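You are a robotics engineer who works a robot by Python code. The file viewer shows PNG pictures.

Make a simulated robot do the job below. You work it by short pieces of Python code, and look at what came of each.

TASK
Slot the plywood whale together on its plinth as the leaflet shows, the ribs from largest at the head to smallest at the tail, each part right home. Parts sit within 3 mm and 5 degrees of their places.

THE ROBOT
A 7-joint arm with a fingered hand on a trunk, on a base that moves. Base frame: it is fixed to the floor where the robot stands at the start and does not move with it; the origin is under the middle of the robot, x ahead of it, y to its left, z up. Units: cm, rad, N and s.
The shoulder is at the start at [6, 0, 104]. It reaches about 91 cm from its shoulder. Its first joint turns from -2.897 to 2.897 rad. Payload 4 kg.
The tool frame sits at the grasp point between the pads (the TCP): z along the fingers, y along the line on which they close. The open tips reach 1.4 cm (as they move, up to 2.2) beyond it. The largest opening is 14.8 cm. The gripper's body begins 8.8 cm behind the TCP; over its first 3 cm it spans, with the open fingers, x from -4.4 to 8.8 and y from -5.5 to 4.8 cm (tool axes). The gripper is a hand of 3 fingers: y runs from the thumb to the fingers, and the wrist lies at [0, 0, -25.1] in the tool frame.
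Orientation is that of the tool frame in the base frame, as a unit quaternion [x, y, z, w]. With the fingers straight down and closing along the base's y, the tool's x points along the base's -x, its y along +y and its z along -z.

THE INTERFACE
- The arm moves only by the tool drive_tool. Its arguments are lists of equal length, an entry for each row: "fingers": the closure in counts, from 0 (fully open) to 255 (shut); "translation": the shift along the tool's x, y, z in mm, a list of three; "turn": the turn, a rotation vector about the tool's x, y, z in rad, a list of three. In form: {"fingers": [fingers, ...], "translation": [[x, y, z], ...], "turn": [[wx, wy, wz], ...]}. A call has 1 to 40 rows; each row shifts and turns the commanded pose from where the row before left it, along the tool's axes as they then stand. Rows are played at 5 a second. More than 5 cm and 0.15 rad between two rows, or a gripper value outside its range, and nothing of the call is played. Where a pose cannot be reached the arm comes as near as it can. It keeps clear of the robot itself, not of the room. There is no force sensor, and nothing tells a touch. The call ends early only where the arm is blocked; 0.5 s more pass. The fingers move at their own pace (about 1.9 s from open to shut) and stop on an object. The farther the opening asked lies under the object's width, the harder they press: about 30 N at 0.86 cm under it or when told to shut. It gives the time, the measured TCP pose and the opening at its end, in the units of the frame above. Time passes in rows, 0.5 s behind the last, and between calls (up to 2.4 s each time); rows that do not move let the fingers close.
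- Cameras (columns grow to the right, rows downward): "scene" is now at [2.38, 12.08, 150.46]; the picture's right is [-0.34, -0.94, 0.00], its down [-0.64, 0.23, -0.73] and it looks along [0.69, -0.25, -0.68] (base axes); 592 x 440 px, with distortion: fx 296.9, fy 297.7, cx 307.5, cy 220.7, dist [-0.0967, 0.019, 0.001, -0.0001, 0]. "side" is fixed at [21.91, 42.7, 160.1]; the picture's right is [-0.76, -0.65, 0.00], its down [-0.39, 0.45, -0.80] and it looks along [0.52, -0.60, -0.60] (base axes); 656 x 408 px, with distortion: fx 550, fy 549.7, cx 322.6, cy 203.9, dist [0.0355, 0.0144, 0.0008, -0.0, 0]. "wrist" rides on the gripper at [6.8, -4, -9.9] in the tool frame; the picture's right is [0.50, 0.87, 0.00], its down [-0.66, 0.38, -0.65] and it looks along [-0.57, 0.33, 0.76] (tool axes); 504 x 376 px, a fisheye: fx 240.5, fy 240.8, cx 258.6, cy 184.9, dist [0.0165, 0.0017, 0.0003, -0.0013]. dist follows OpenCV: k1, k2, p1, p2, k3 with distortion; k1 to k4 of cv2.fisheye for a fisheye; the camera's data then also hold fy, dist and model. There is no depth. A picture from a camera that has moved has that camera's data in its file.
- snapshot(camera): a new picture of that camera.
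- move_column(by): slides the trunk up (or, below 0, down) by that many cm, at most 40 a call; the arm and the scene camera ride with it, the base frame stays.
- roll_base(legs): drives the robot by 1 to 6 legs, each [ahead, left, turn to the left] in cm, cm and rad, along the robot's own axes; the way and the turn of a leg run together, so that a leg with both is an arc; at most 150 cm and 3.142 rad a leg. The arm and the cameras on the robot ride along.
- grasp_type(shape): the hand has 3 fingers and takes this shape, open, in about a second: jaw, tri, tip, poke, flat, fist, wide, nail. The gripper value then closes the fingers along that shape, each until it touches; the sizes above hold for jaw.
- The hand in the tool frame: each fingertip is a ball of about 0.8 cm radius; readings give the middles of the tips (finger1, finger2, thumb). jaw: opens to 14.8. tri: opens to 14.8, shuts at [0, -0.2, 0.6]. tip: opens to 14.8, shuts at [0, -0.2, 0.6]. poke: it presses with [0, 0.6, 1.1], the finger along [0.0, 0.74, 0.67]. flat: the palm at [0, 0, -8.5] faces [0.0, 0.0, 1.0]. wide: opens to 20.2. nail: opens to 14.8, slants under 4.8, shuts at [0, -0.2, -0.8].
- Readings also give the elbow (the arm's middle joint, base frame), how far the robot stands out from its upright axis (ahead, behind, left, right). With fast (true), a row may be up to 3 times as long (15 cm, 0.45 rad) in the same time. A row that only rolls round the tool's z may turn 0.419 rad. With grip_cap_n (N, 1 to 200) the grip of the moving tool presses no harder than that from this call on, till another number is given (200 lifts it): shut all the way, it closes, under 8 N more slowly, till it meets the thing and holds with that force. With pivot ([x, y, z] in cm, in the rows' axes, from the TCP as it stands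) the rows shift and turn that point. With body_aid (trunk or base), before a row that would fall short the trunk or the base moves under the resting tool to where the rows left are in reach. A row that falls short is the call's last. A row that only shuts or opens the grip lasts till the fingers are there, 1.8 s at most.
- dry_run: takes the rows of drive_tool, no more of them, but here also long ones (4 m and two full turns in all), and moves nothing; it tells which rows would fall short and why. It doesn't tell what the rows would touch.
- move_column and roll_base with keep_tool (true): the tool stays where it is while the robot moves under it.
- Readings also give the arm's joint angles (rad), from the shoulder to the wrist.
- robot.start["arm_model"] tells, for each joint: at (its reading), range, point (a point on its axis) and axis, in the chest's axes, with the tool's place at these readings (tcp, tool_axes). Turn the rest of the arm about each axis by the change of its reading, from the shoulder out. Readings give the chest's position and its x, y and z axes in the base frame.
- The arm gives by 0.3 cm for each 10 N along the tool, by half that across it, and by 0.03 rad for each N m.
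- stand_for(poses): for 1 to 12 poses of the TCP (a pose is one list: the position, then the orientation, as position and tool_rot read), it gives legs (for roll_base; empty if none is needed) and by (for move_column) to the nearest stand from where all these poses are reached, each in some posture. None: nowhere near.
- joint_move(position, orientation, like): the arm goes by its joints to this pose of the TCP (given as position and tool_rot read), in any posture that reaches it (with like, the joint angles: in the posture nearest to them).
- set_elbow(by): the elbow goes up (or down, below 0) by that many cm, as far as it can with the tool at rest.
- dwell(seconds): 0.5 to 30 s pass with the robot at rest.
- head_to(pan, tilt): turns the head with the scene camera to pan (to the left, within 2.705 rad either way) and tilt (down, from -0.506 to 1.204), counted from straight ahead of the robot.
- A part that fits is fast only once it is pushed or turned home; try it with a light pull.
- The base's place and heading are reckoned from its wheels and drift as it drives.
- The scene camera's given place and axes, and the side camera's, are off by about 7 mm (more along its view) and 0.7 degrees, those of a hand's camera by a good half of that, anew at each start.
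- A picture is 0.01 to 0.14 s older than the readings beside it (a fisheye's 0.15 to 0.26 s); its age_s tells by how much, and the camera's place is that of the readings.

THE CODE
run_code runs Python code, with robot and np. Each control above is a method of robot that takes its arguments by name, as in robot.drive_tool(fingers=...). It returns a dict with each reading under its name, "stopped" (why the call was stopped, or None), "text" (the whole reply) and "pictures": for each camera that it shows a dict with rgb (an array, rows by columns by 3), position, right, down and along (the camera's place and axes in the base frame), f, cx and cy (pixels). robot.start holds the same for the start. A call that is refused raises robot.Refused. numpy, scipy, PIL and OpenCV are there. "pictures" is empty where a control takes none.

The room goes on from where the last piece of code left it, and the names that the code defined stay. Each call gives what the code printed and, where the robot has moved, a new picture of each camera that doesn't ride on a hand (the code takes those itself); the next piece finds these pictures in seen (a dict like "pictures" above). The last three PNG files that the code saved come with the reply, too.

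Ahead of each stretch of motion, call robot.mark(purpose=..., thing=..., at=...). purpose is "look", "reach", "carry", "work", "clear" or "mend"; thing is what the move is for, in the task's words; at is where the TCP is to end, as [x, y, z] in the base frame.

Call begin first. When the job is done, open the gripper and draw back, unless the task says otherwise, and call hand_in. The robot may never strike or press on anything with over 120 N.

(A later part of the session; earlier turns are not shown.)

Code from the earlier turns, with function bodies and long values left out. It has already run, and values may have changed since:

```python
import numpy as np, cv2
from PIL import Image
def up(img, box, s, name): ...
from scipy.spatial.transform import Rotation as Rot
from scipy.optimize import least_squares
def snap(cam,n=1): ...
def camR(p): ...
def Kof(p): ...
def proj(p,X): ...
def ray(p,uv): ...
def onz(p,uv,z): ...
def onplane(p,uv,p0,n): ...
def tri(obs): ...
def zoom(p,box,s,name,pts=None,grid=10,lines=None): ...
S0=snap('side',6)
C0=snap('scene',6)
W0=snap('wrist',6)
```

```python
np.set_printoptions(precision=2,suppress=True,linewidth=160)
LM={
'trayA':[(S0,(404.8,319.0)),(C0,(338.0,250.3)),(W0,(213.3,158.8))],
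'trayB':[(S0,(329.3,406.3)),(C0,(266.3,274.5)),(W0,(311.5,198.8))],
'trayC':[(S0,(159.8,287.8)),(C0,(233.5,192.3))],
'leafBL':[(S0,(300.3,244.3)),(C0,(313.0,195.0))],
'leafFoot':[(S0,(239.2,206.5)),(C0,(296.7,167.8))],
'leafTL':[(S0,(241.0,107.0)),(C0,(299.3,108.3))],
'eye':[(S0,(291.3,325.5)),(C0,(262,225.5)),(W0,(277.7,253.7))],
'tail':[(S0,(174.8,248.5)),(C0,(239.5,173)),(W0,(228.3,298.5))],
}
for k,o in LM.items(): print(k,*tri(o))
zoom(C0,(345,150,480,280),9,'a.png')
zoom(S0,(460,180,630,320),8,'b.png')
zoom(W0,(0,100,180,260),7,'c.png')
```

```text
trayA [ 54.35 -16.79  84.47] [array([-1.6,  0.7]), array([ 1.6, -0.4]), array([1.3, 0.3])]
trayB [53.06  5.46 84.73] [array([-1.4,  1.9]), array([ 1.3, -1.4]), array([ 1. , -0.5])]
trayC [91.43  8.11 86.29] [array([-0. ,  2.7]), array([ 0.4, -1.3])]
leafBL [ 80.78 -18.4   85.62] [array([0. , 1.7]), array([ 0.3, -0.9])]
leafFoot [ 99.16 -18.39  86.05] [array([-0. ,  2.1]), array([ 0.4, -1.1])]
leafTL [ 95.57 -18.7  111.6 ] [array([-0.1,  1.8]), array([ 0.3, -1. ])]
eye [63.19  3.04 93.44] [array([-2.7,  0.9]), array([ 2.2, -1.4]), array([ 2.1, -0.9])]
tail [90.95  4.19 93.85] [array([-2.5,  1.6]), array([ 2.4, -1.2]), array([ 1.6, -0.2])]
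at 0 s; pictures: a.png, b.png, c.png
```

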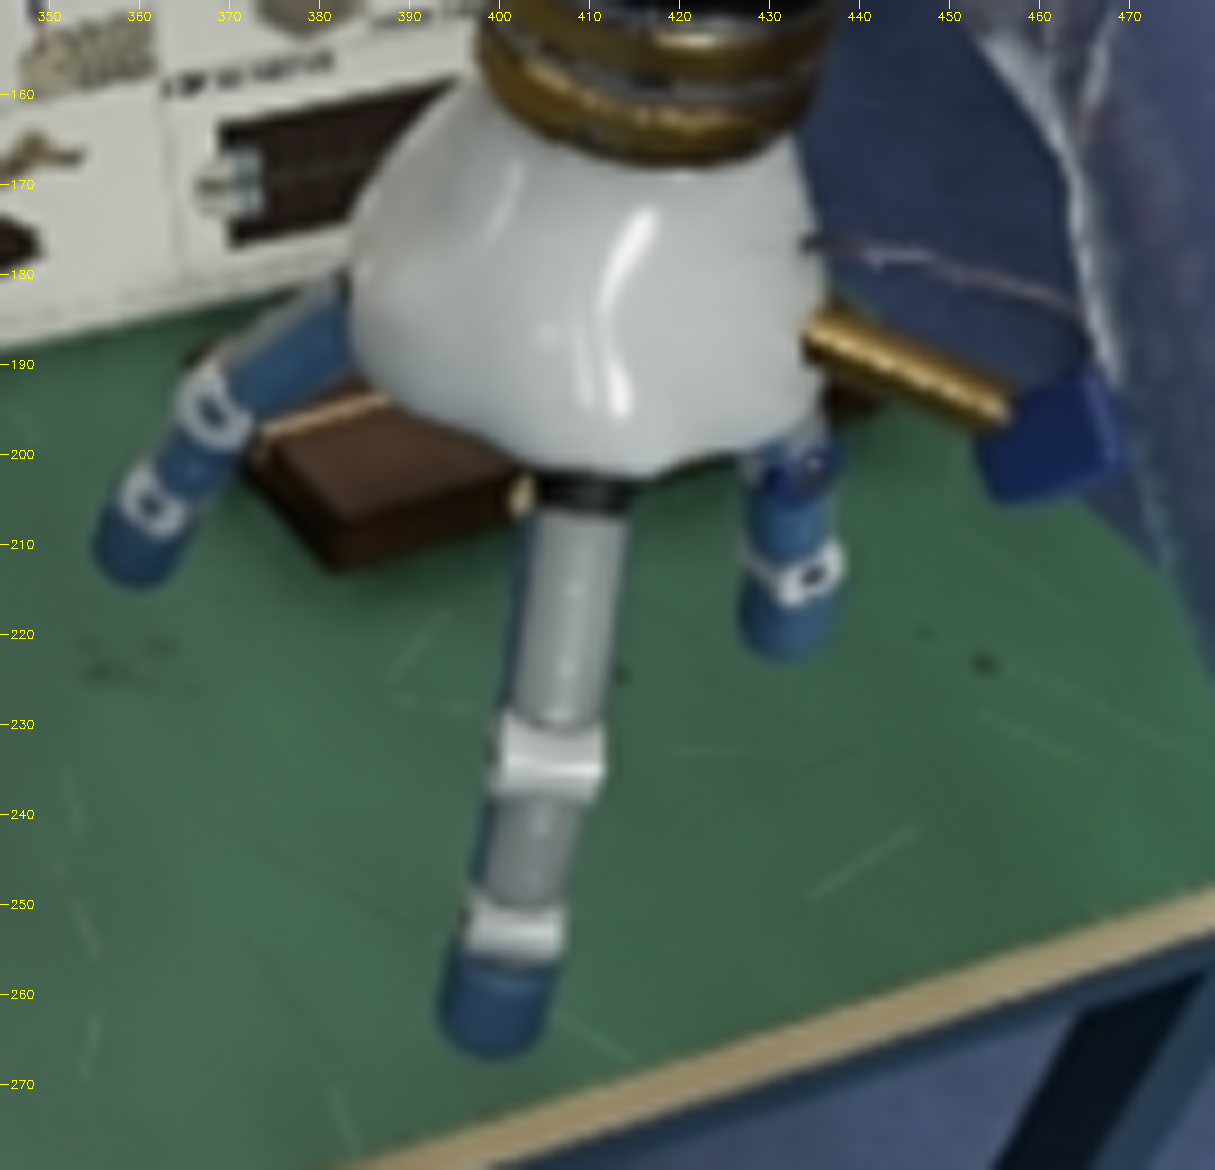

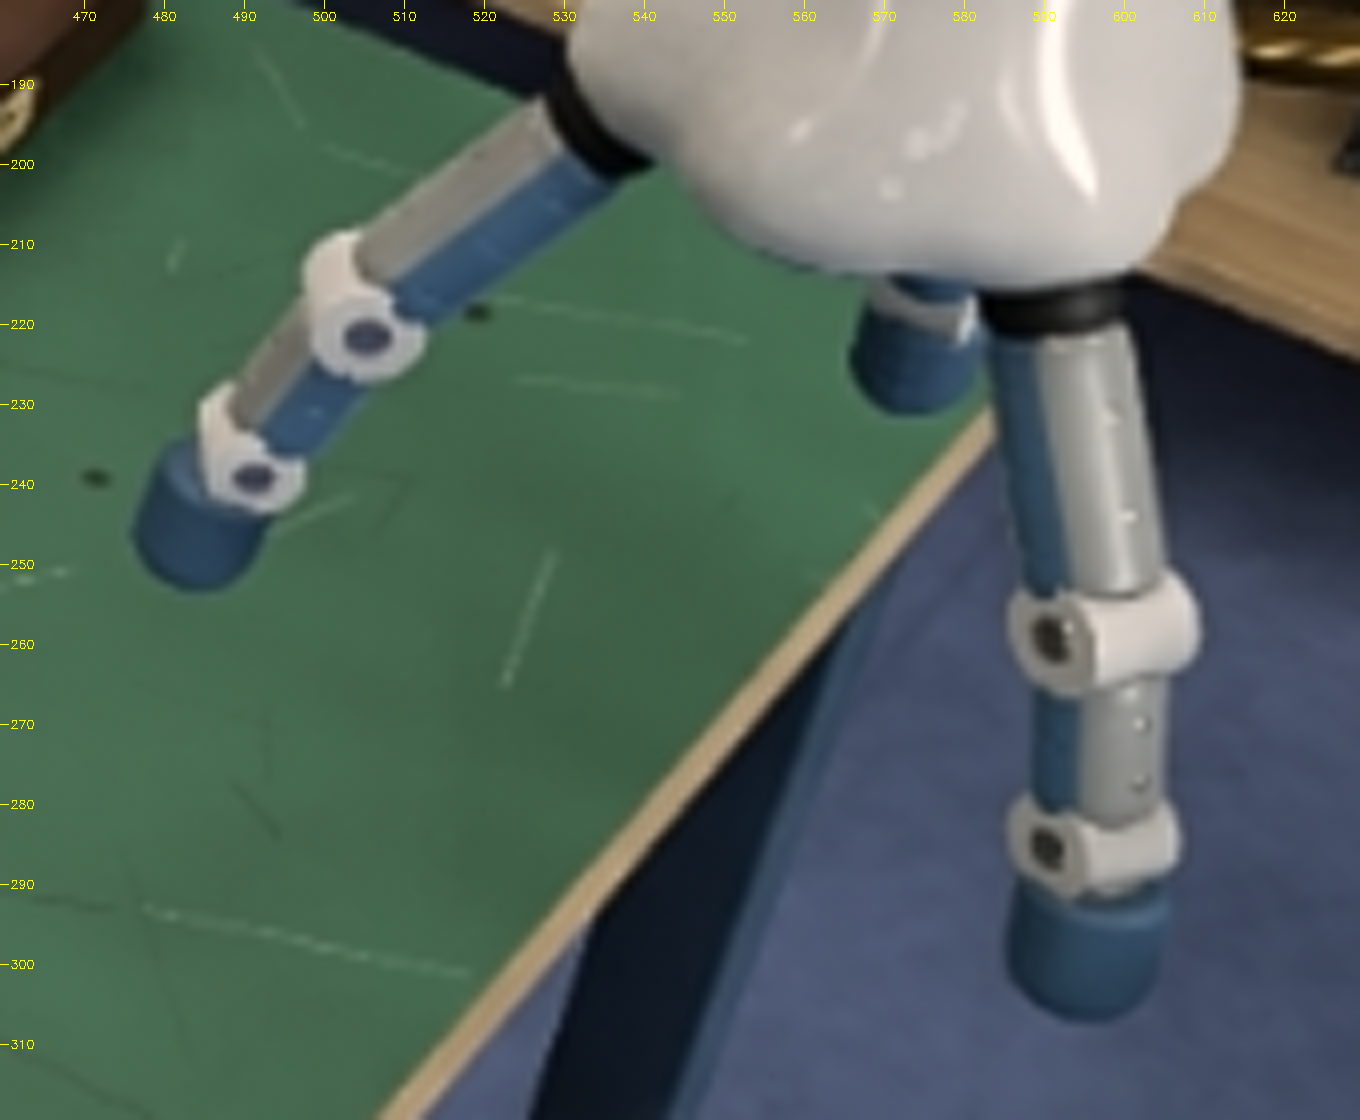

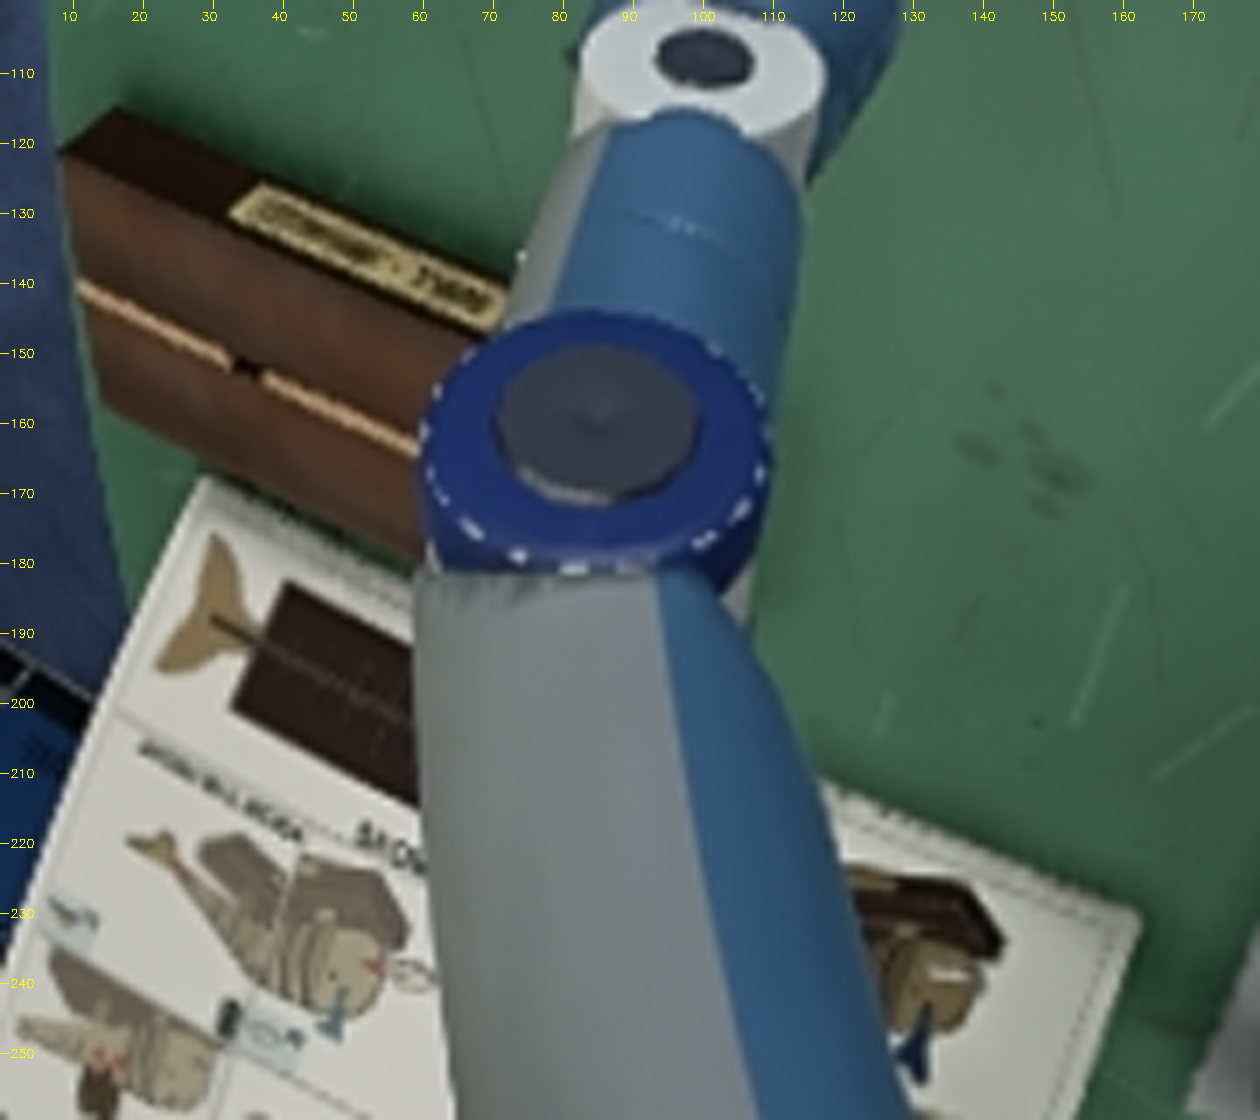

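```python
def setread(p,r):
    p['tcp']=np.array(r['position'],float); p['Rt']=Rot.from_quat(r['tool_rot']).as_matrix(); p['tips']=np.array(r['fingertips'],float); return p
for p,n in ((S0,'side'),(C0,'scene'),(W0,'wrist')): p['name']=n; setread(p,robot.start)
CAL={'side':np.zeros(6),'scene':np.zeros(6),'wrist':np.zeros(6)}
def corr(p,cal=None):
    c=(cal or CAL)[p['name']]; q=dict(p); R=camR(p)
    q['position']=p['position']+c[:3]@R
    R2=Rot.from_rotvec(c[3:]).as_matrix()@R
    q['right'],q['down'],q['along']=R2; return q
def tipsW(p): return p['tcp']+p['tips']@p['Rt'].T
for p in (S0,C0,W0): print(p['name'],proj(p,tipsW(p)))
LM.update({
'spot1':[(S0,(519.2,218.6)),(C0,(454.0,223.3)),(W0,(35.8,67.8))],
'stain':[(S0,(397.8,268.5)),(C0,(355.5,224)),(W0,(150.5,167))],
'spot4':[(S0,(348.7,248.2)),(W0,(147.7,202.7))],
'spot3':[(S0,(406,405.3)),(W0,(303.5,150.5))],
'plNLt':[(S0,(421.3,228.3)),(C0,(382.3,207.3))],
'plNLb':[(S0,(419.8,239.2)),(C0,(381.7,213.3))],
'plNRt':[(S0,(479.6,171.8)),(W0,(8,121.3))],
'plNRb':[(S0,(477.8,182)),(W0,(16.3,114.7))],
'plFRt':[(S0,(438.5,156.2)),(W0,(14.3,157.5))],
'leafBR':[(S0,(416.7,162.3)),(W0,(28.7,167.7))],
'slotR':[(S0,(441.7,179.5)),(W0,(34.7,152.2))],
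})
LM['leafBL'].append((W0,(162.6,230)))
KN=[(S0,tipsW(S0)[0],(594.8,297.8),1),(S0,tipsW(S0)[1],(484.2,245.5),1),(S0,tipsW(S0)[2],(573.8,223.5),1),
    (C0,tipsW(S0)[0],(399.2,261.2),.7),(C0,tipsW(S0)[1],(359.6,210),.7),(C0,tipsW(S0)[2],(431.6,217.8),.7)]
FLAT=[['spot1','stain','spot4','spot3','plNLb','plNRb'],['trayA','trayB','trayC'],['plNLt','plNRt','plFRt','slotR'],['leafBL','leafBR']]
def BA(verbose=True):
    global CAL,XL
    names=list(LM); cams=['side','scene','wrist']
    x0=np.r_[np.concatenate([CAL[c] for c in cams]),np.concatenate([tri([(corr(p),uv) for p,uv in LM[k]])[0] for k in names])]
    def f(x):
        cal={c:x[6*i:6*i+6] for i,c in enumerate(cams)}; X=dict(zip(names,x[18:].reshape(-1,3))); r=[]
        cache={}
        def cc(p):
            if id(p) not in cache: cache[id(p)]=corr(p,cal)
            return cache[id(p)]
        for k in names:
            for p,uv in LM[k]: r+=list((proj(cc(p),X[k])[0]-uv)/.4)
        for p,Xk,uv,s in KN: r+=list((proj(cc(p),Xk)[0]-uv)/s)
        for g in FLAT:
            z=np.array([X[k][2] for k in g]); r+=list((z-z.mean())/.03)
        for c in cams:
            s=.55 if c=='wrist' else 1
            r+=list(cal[c][:3]/(s*np.array([.4,.4,.7])))+list(cal[c][3:]/(s*.008))
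        return np.array(r)
    s=least_squares(f,x0,loss='soft_l1',x_scale=np.r_[np.tile([1,1,1,.02,.02,.02],3),np.ones(len(x0)-18)])
    CAL={c:s.x[6*i:6*i+6] for i,c in enumerate(cams)}; XL=dict(zip(names,s.x[18:].reshape(-1,3)))
    if verbose:
        for c in cams: print(c,CAL[c][:3],np.degrees(CAL[c][3:]))
        for k in names: print(k,XL[k],[np.round(proj(corr(p),XL[k])[0]-uv,1).tolist() for p,uv in LM[k]])
        for p,Xk,uv,s_ in KN: print(p['name'],np.round(proj(corr(p),Xk)[0]-uv,1),end=' ')
BA()
```

```text
side [[594.1  297.76]
 [486.12 246.6 ]
 [574.49 225.05]]
scene [[399.9  260.67]
 [362.34 210.44]
 [432.84 218.95]]
wrist [[400.84 105.75]
 [261.42 250.51]
 [122.13 102.11]]
side [0.03 0.08 0.54] [ 0.06 -0.15  0.09]
scene [0.2  0.02 0.88] [-0.14 -0.39 -0.74]
wrist [ 0.59 -0.07  0.43] [0.16 0.01 0.09]
trayA [ 53.6  -16.5   85.38] [[0.1, -0.1], [0.0, 0.1], [0.1, 0.2]]
trayB [52.61  5.22 85.39] [[-0.0, 0.1], [-0.2, -0.0], [-0.3, -0.2]]
trayC [92.33  7.03 85.38] [[0.1, -0.1], [-0.2, 0.0]]
leafBL [ 81.42 -19.64  84.65] [[0.2, 0.1], [0.0, -0.2], [0.0, 0.4]]
leafFoot [100.55 -20.08  84.64] [[-0.0, 0.1], [0.1, -0.3]]
leafTL [ 97.25 -20.61 110.32] [[-0.0, 0.0], [0.0, -0.0]]
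eye [62.43  2.81 93.99] [[-0.2, -0.4], [0.3, 0.0], [0.6, -0.4]]
tail [89.76  3.86 94.43] [[0.0, 0.1], [-0.1, 0.1], [-0.2, 0.2]]
spot1 [ 51.22 -57.49  84.51] [[0.1, -0.0], [-0.3, -0.1], [-0.1, -0.1]]
stain [ 62.3  -27.06  84.51] [[-0.1, -0.3], [0.8, 0.3], [0.3, 0.1]]
spot4 [ 73.25 -25.4   84.51] [[0.1, -0.1], [0.1, 0.2]]
spot3 [44.27 -3.   84.52] [[-0.1, 0.2], [-0.2, -0.1]]
plNLt [ 63.74 -37.16  87.56] [[-0.1, 0.2], [0.3, -0.2]]
plNLb [ 63.84 -37.41  84.51] [[0.0, -0.2], [-0.1, 0.5]]
plNRt [ 64.82 -64.1   87.56] [[0.1, -0.1], [0.1, 0.1]]
plNRb [ 64.84 -64.27  84.51] [[-0.1, 0.0], [-0.0, -0.1]]
plFRt [ 75.74 -63.78  87.55] [[0.2, -0.0], [0.1, 0.2]]
leafBR [ 80.6  -61.76  84.66] [[-0.5, 0.1], [-0.2, -0.5]]
slotR [ 69.9  -55.41  87.56] [[-0.1, -0.0], [0.0, -0.2]]
side [-0.7 -0.3] side [1.2 0.4] side [0.4 0.9] scene [-0.5 -0.5] scene [0.4 0.2] scene [-0.2  0.1]
at 0 s; pictures: none, as the robot has not moved
```

```python
def ortho(p,O,U,V,ur,vr,res=40,name=None,cal=True,gain=1,lines=None):
    # picture of plane O+uU+vV, v up
    q=corr(p) if cal else p
    us=np.arange(ur[0],ur[1],1/res); vs=np.arange(vr[1],vr[0],-1/res)
    uu,vv=np.meshgrid(us,vs); X=np.array(O)+uu.reshape(-1,1)*np.array(U)+vv.reshape(-1,1)*np.array(V)
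    if q['model']=='fisheye': uv=proj(q,X)
    else:
        Xc=(X-q['position'])@camR(q).T; x=Xc[:,0]/Xc[:,2]; y=Xc[:,1]/Xc[:,2]; k=q['dist']; r2=x*x+y*y; d=1+k[0]*r2+k[1]*r2*r2
        uv=np.c_[q['f']*(x*d+2*k[2]*x*y+k[3]*(r2+2*x*x))+q['cx'],q['fy']*(y*d+k[2]*(r2+2*y*y)+2*k[3]*x*y)+q['cy']]
    im=cv2.remap(p['rgbf'].astype(np.float32),uv[:,0].reshape(uu.shape).astype(np.float32),uv[:,1].reshape(uu.shape).astype(np.float32),cv2.INTER_CUBIC)
    raw=im.copy(); im=np.clip(im*gain,0,255).astype(np.uint8).copy()
    for u in range(int(np.ceil(ur[0])),int(np.floor(ur[1]))+1):
        a=int(round((u-ur[0])*res)); cv2.line(im,(a,0),(a,10),(255,255,0),1); cv2.putText(im,str(u),(a-6,22),0,.4,(255,255,0),1)
        for v in range(int(np.ceil(vr[0])),int(np.floor(vr[1]))+1):
            b=int(round((vr[1]-v)*res)); cv2.circle(im,(a,b),1,(255,255,0),-1)
    for v in range(int(np.ceil(vr[0])),int(np.floor(vr[1]))+1):
        b=int(round((vr[1]-v)*res)); cv2.line(im,(0,b),(10,b),(255,255,0),1); cv2.putText(im,str(v),(12,b+4),0,.4,(255,255,0),1)
    if lines is not None:
        for L in lines:
            L=np.array(L,float); qq=np.c_[(L[:,0]-ur[0])*res,(vr[1]-L[:,1])*res]; cv2.polylines(im,[np.round(qq*16).astype(np.int32)],False,(255,0,255),1,cv2.LINE_AA,4)
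    if name: Image.fromarray(im).save(name)
    return im
ex,ey,ez=np.eye(3)
th=np.radians(2.4); Ut=np.array([np.cos(th),np.sin(th),0]); Nt=np.array([-np.sin(th),np.cos(th),0])
Osp=np.array([62.43,2.81+.2,85.35])
ortho(S0,Osp,Ut,ez,(-8,30),(-1,15),40,'a.png')
ortho(S0,(0,0,87.55),-ey,ex,(34,67),(61,78),45,'b.png',gain=1.5)
ortho(S0,(0,0,86.3),-ey,ex,(-9,19),(50,95),28,'c.png')
```

```text
at 0 s; pictures: a.png, b.png, c.png
```

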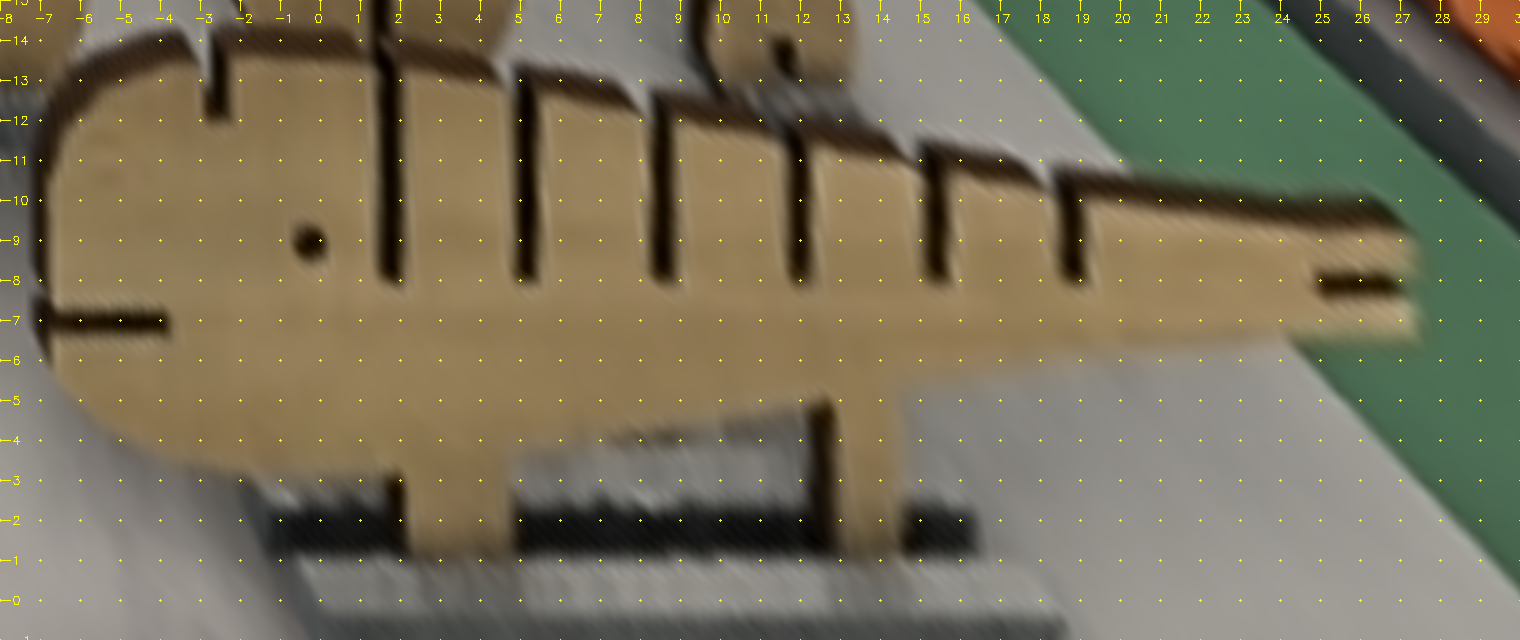

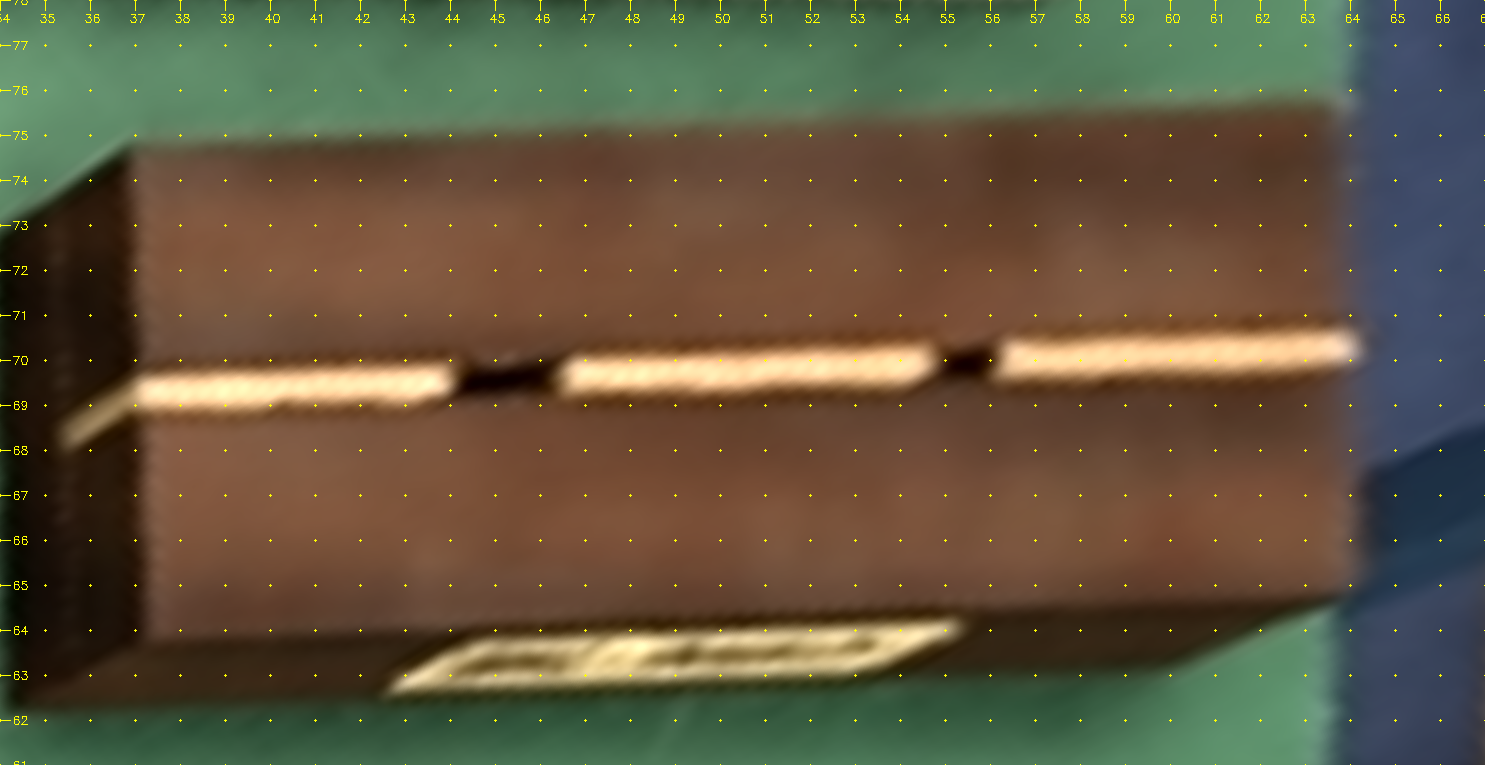

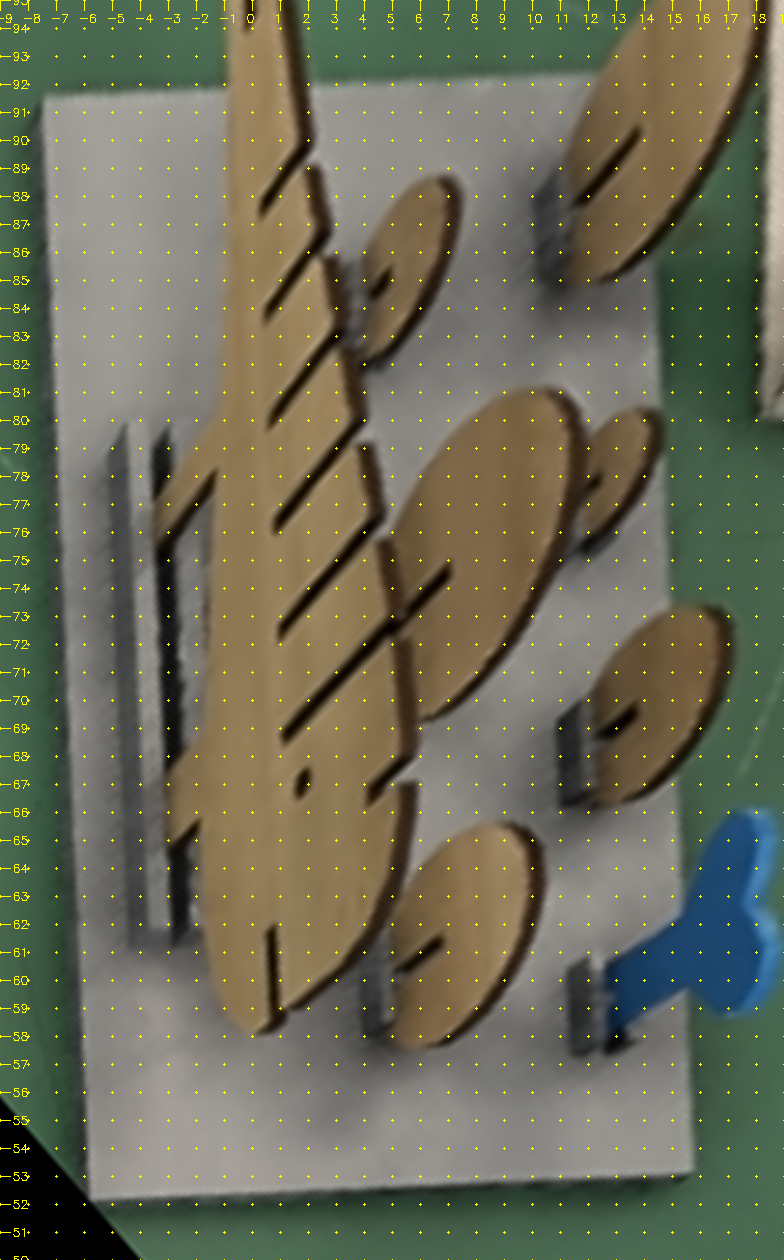

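```python
Sc,Cc,Wc=corr(S0),corr(C0),corr(W0)
for n,o in {'A':[(Sc,(335,324.7)),(Wc,(248.3,214.5))],'B':[(Sc,(280.8,287)),(Wc,(226,245.5))],
 'Atop':[(Sc,(333,304.7)),(Wc,(250,231)),(Cc,(292,224.5))],
 'spout':[(Sc,(368.5,286.3)),(Wc,(217,210.5)),(Cc,(320,223.5))]}.items():
    X,e=tri(o); print(n,X,e,(X-Osp)@Ut,(X-Osp)@Nt)
ortho(S0,Osp-7.6*Nt,Ut,ez,(-9,29),(-1,13),40,'a.png')
ortho(S0,Osp-15.2*Nt,Ut,ez,(-9,29),(-1,13),40,'b.png')
ortho(W0,(0,0,86.3),-ey,ex,(-9,19),(50,95),28,'c.png',gain=1.4)
```

```text
A [60.42 -5.42 88.43] [array([-0.1, -0.2]), array([ 0.1, -0.1])] -2.3606699562263556 -8.336160475731514
B [72.51 -5.06 89.06] [array([0.4, 1.5]), array([-0.7,  0.8])] 9.737733540037457 -8.485556928006352
Atop [60.57 -5.14 93.  ] [array([0.6, 1.4]), array([-1.4,  2.1]), array([0.1, 0.9])] -2.2021114297331703 -8.061653423290274
spout [ 58.98 -12.75  92.39] [array([1.1, 1.4]), array([-1.6,  1.6]), array([-0.5,  0.4])] -4.105979996889179 -15.600877373172994
at 0 s; pictures: a.png, b.png, c.png
```

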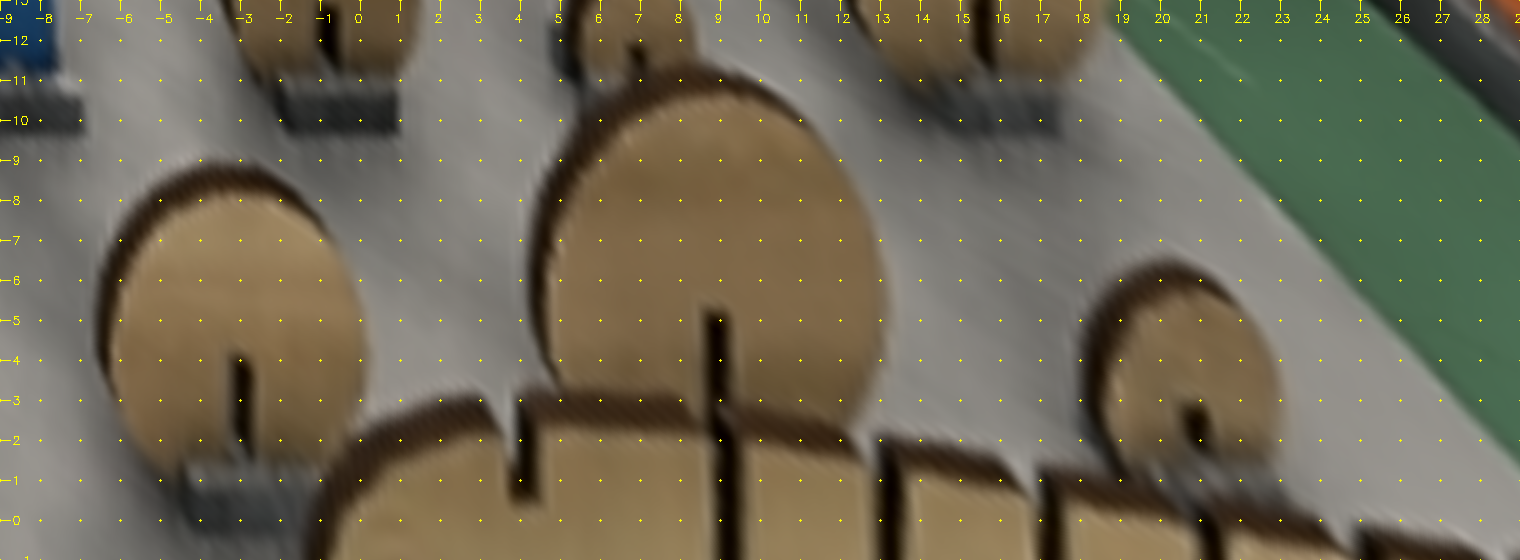

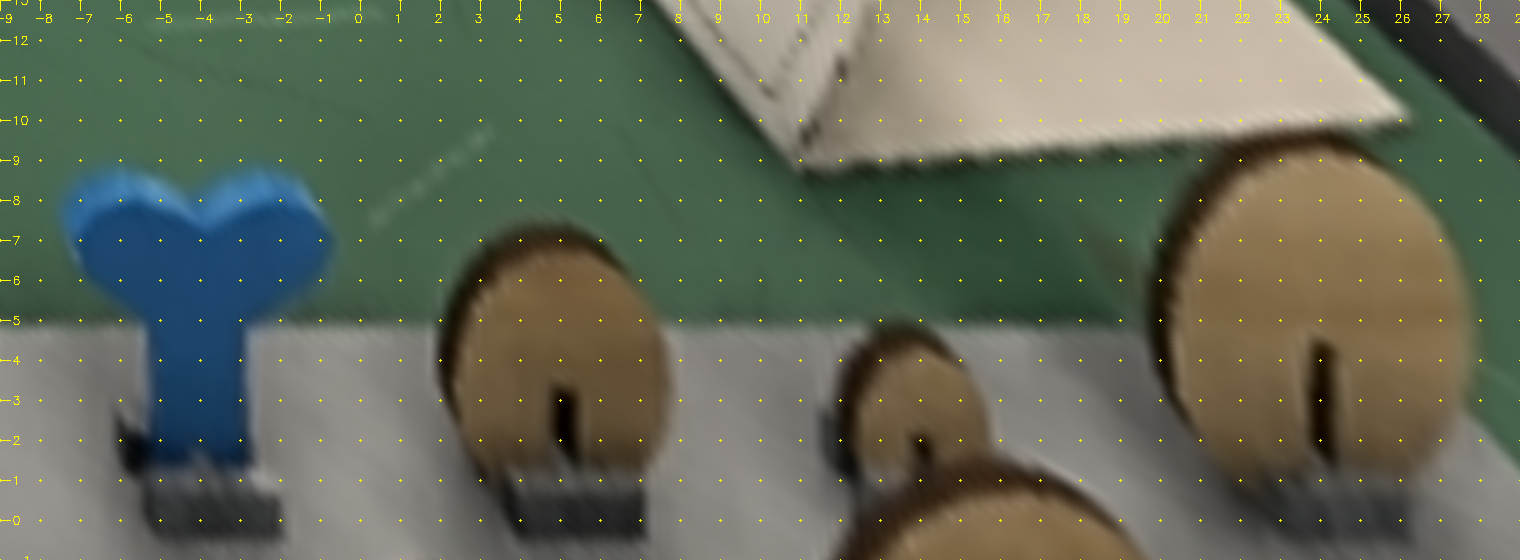

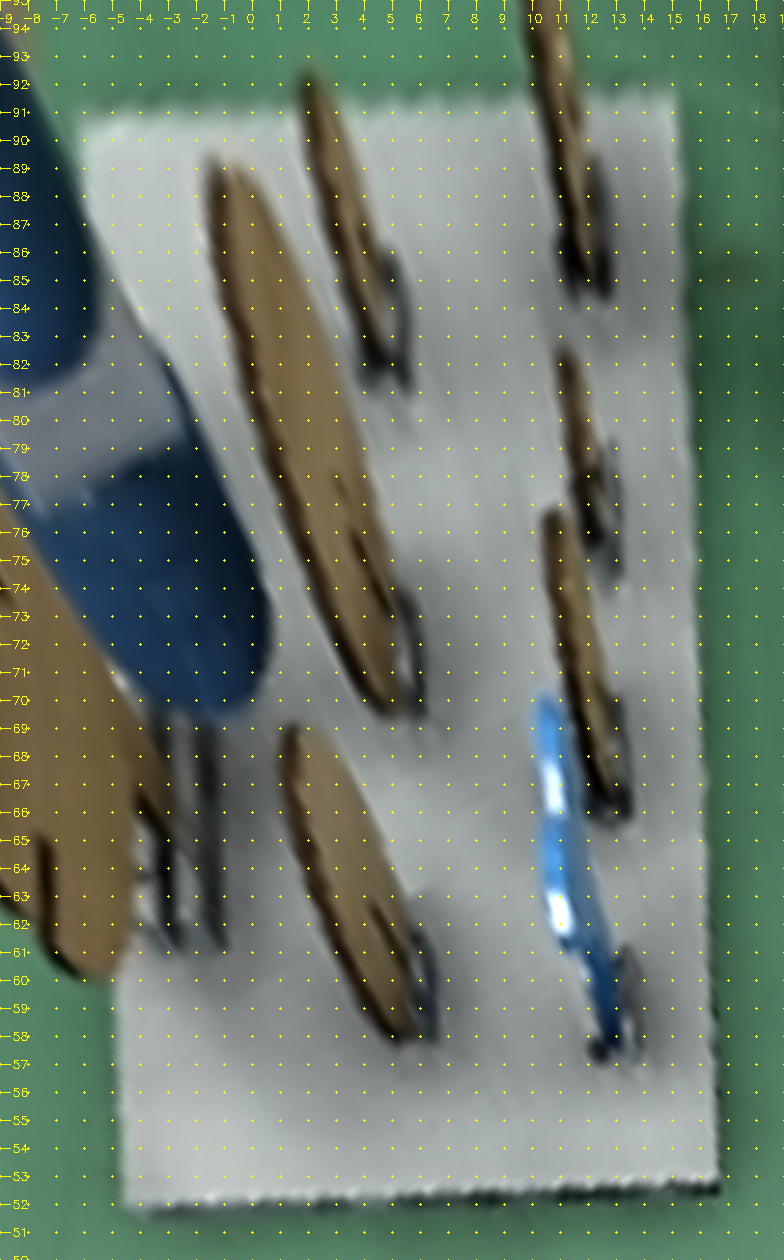

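```python
zoom(C0,(180,175,240,228),20,'a.png',grid=5)
zoom(C0,(140,240,500,440),4,'b.png',grid=20)
print(onz(Sc,[(141.7,360.5),(158.6,349)],84.5))
for z in (86,86.5,87): print(z,onz(Sc,[(140.4,354.5),(157.5,343)],z))
print('edge',onz(Cc,[(160,343),(300,300),(400,270),(480,248)],84.5), onz(Sc,[(506,320),(584,229)],84.5), onz(Wc,[(50,10),(250,103),(385,187)],84.5))
```

```text
[[81.69 18.41 84.5 ]
 [81.53 15.25 84.5 ]]
86 [[81.66 18.35 86.  ]
 [81.5  15.18 86.  ]]
86.5 [[81.26 18.51 86.5 ]
 [81.1  15.36 86.5 ]]
87 [[80.86 18.67 87.  ]
 [80.7  15.55 87.  ]]
edge [[ 42.69  33.54  84.5 ]
 [ 42.48  -0.84  84.5 ]
 [ 41.46 -29.94  84.5 ]
 [ 39.41 -57.69  84.5 ]] [[ 40.41 -28.76  84.5 ]
 [ 39.39 -63.12  84.5 ]] [[ 39.39 -55.77  84.5 ]
 [ 41.22 -15.74  84.5 ]
 [ 41.96  18.77  84.5 ]]
at 0 s; pictures: a.png, b.png
```

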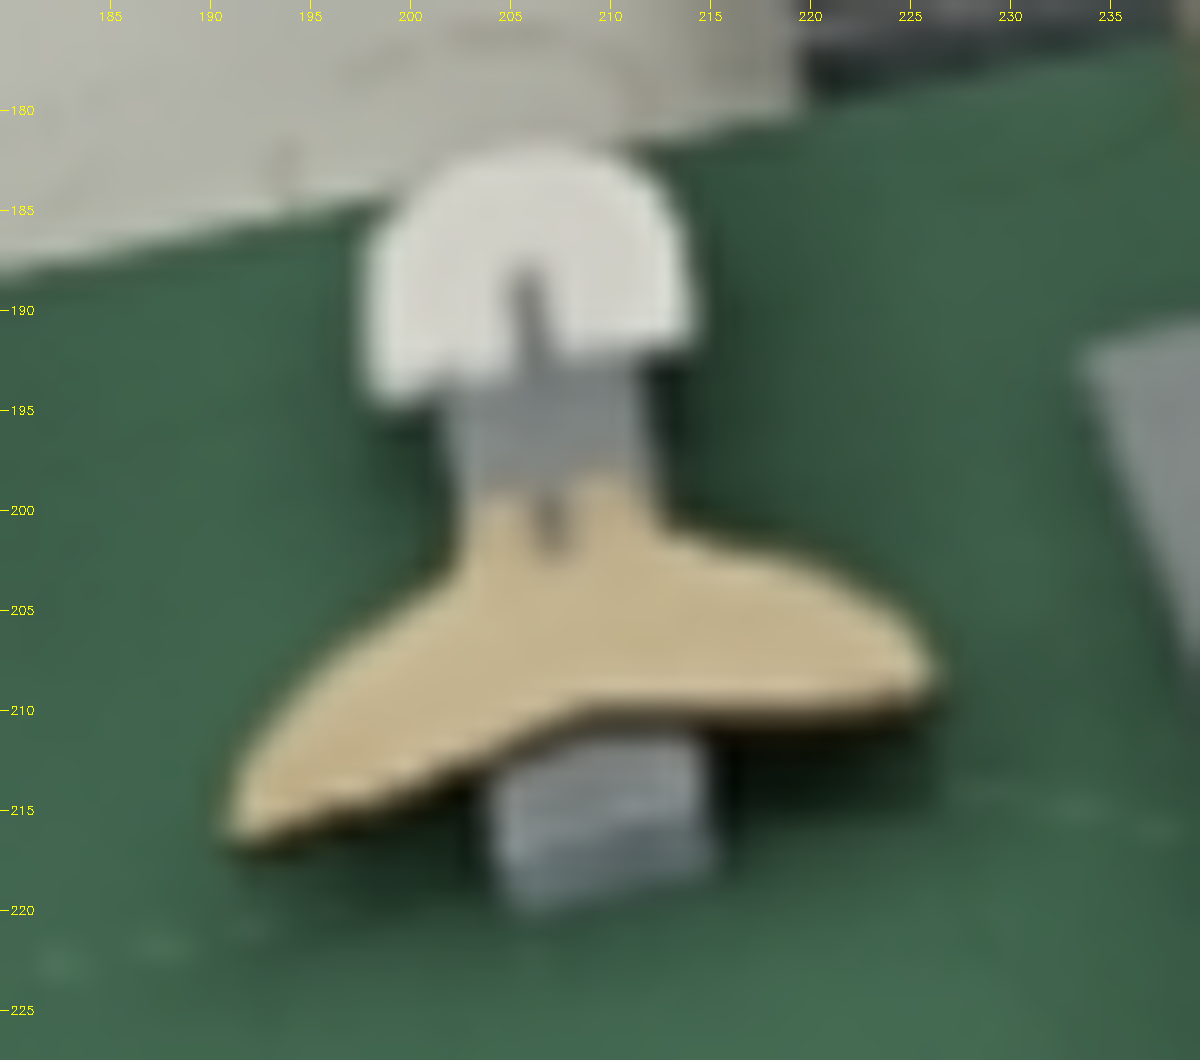

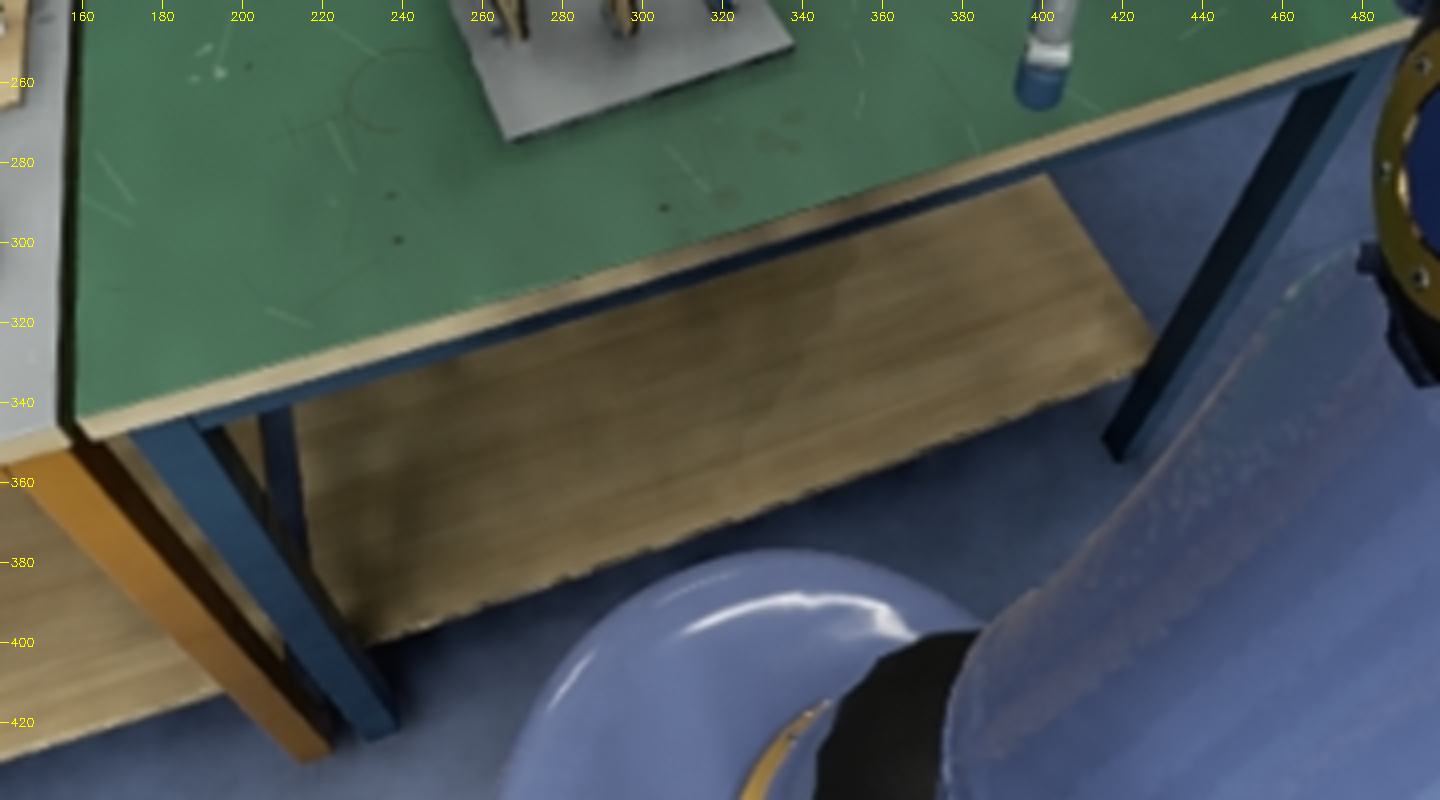

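```python
ortho(S0,(0,0,86.5),-ey,ex,(-26,-8),(80,104),55,'a.png')
print('legs',onz(Cc,[(231,424),(239,422),(415.5,449),(419.5,455)],0))
for z in (15,20,25,30): print('shelf',z,onz(Cc,[(232,401),(427,329)],z))
def q_of(R): return Rot.from_matrix(R).as_quat().tolist()
def Rdown(yaw): return Rot.from_rotvec([0,0,yaw]).as_matrix()@np.diag([-1.,1,-1])
for nm,pp in {'spine':[69,3,97],'ribF':[87,-11.5,93.5],'jaw':[97,18,86.5],'fluke':[87,17,86.5],'tail':[70,-68,94],'rib6':[70,-60,97]}.items():
    r=robot.stand_for(poses=[pp+q_of(Rdown(0))]); print(nm,r['text'])
```

```text
legs [[ 44.19  32.95   0.  ]
 [ 43.8   29.43   0.  ]
 [  6.95 -37.67   0.  ]
 [  4.46 -38.01   0.  ]]
shelf 15 [[ 48.41  28.74  15.  ]
 [ 46.41 -66.48  15.  ]]
shelf 20 [[ 46.72  28.1   20.  ]
 [ 44.79 -63.59  20.  ]]
shelf 25 [[ 45.04  27.47  25.  ]
 [ 43.18 -60.69  25.  ]]
shelf 30 [[ 43.35  26.84  30.  ]
 [ 41.57 -57.79  30.  ]]
spine legs: [[15.0, 0.0, 0.0]]
by: 0.0
ribF legs: None
by: None
jaw legs: None
by: None
fluke legs: None
by: None
tail legs: [[15.0, -45.0, 0.0]]
by: 10.0
rib6 legs: [[15.0, -45.0, 0.0]]
by: 10.0
at 0 s; pictures: scene, side, a.png
```

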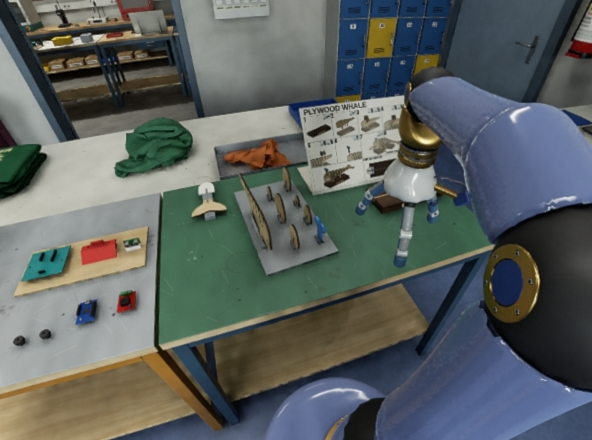

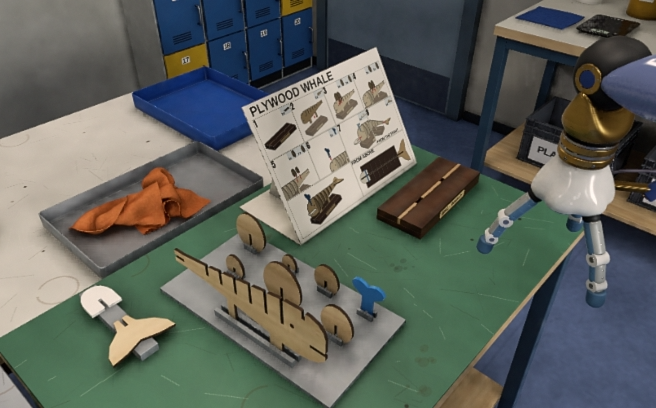

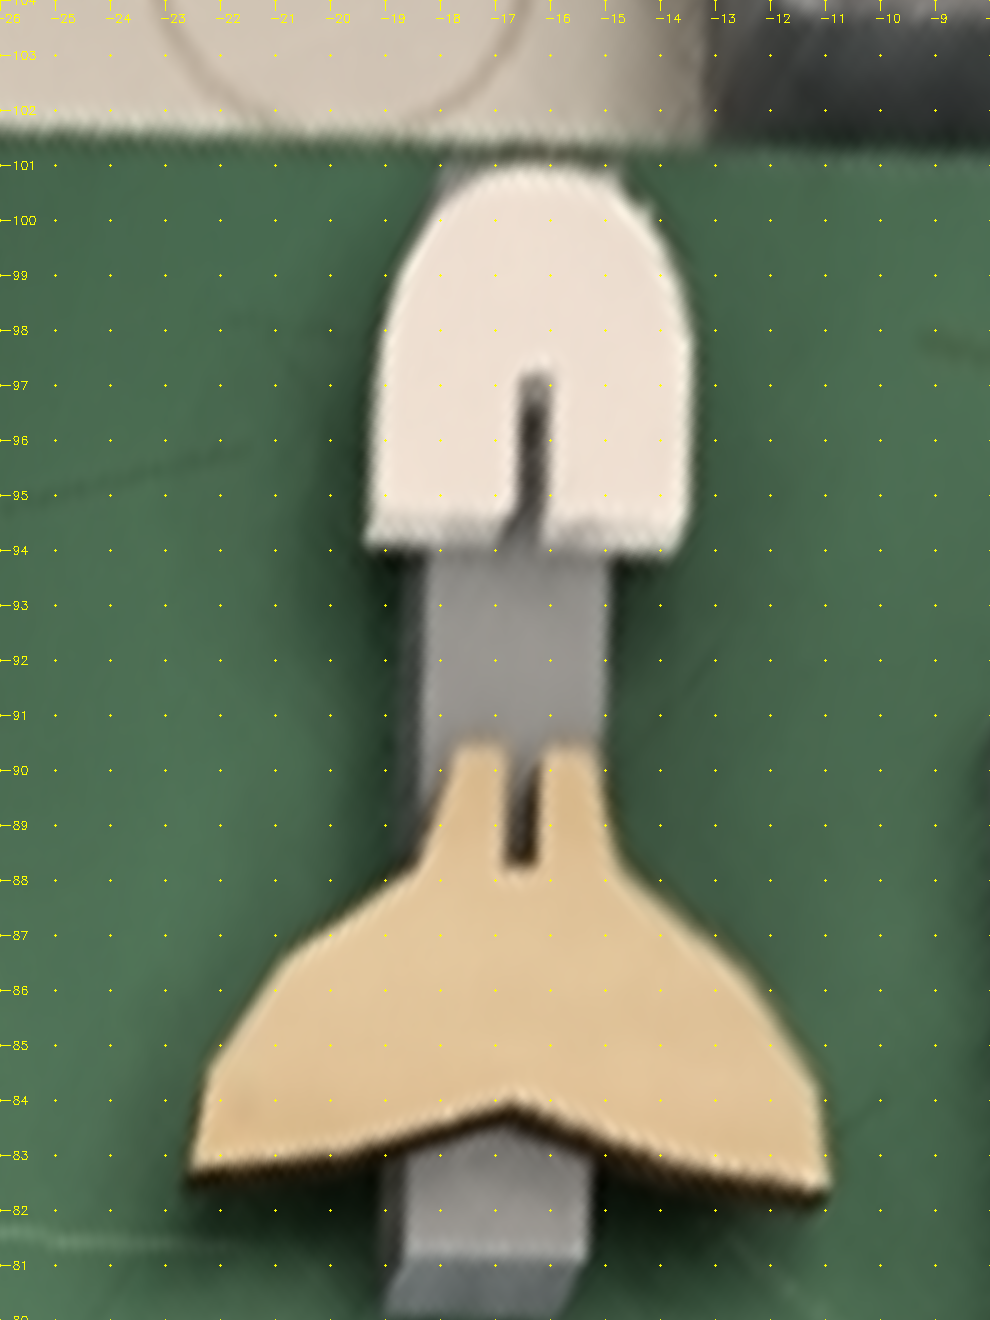

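```python
AM=robot.start['arm_model']; AX=np.array(AM['axis'],float); AX/=np.linalg.norm(AX,axis=1)[:,None]; PT=np.array(AM['point'],float); Q0=np.array(AM['at']); RG=np.array(AM['range'])
def FK(q,chest=np.zeros(3),yaw=0,allp=False):
    R=np.eye(3); t=np.zeros(3); ps=[]
    for i in range(7):
        ps.append(R@PT[i]+t)
        Ri=Rot.from_rotvec(AX[i]*(q[i]-Q0[i])).as_matrix(); t=R@(PT[i]-Ri@PT[i])+t; R=R@Ri
    Rz=Rot.from_rotvec([0,0,yaw]).as_matrix()
    p=Rz@(R@np.array(AM['tcp'])+t)+chest; Rt=Rz@R@np.array(AM['tool_axes']).T
    return (p,Rt,np.array(ps)@Rz.T+chest) if allp else (p,Rt)
def IK(p,R,chest,q0,yaw=0,w=.02):
    def f(q):
        a,b=FK(q,chest,yaw); return np.r_[a-p,30*Rot.from_matrix(b@R.T).as_rotvec(),w*(q-q0)]
    s=least_squares(f,np.clip(q0,RG[:,0]+1e-3,RG[:,1]-1e-3),bounds=(RG[:,0],RG[:,1])); return s.x,np.linalg.norm(s.fun[:6])
for q4 in (0.035,.1,.2,.3,.4,.5,.7):
    q=Q0.copy(); q[3]=q4; print(q4,np.linalg.norm(FK(q,allp=True)[2][5]-PT[1]))
for x in (72,76,80,82,84,86):
    r=robot.stand_for(poses=[[x,-11,93.5]+q_of(Rdown(0))]); print(x,r['text'].replace('\n',' '))
for tl in (10,20,30,40):
    R=Rot.from_rotvec([0,-np.radians(tl),0]).as_matrix()@Rdown(np.pi/2)
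    r=robot.stand_for(poses=[[96,16.3,86.8]+q_of(R)]); print('jaw',tl,R[:,2],r['text'].replace('\n',' '))
zoom(W0,(260,0,504,130),6,'a.png',gain if False else None)
```

```text
0.035 66.12640788200115
0.1 66.29120773736184
0.2 66.408047979754
0.3 66.35896747274528
0.4 66.14408903614049
0.5 65.76395039005509
0.7 64.51210887490622
72 legs: [[15.0, -7.5, 0.0]] by: 0.0
76 legs: [[15.0, -7.5, 0.0]] by: 10.0
80 legs: [[15.0, -7.5, 0.0]] by: 10.0
82 legs: [[15.0, -7.5, 0.0]] by: 10.0
84 legs: None by: None
86 legs: None by: None
jaw 10 [ 0.17  0.   -0.98] legs: None by: None
jaw 20 [ 0.34  0.   -0.94] legs: None by: None
jaw 30 [ 0.5   0.   -0.87] legs: [[15.0, 15.0, 0.0]] by: 0.0
jaw 40 [ 0.64  0.   -0.77] legs: [[15.0, 15.0, 0.0]] by: 0.0
at 0 s; pictures: scene, side, a.png
```

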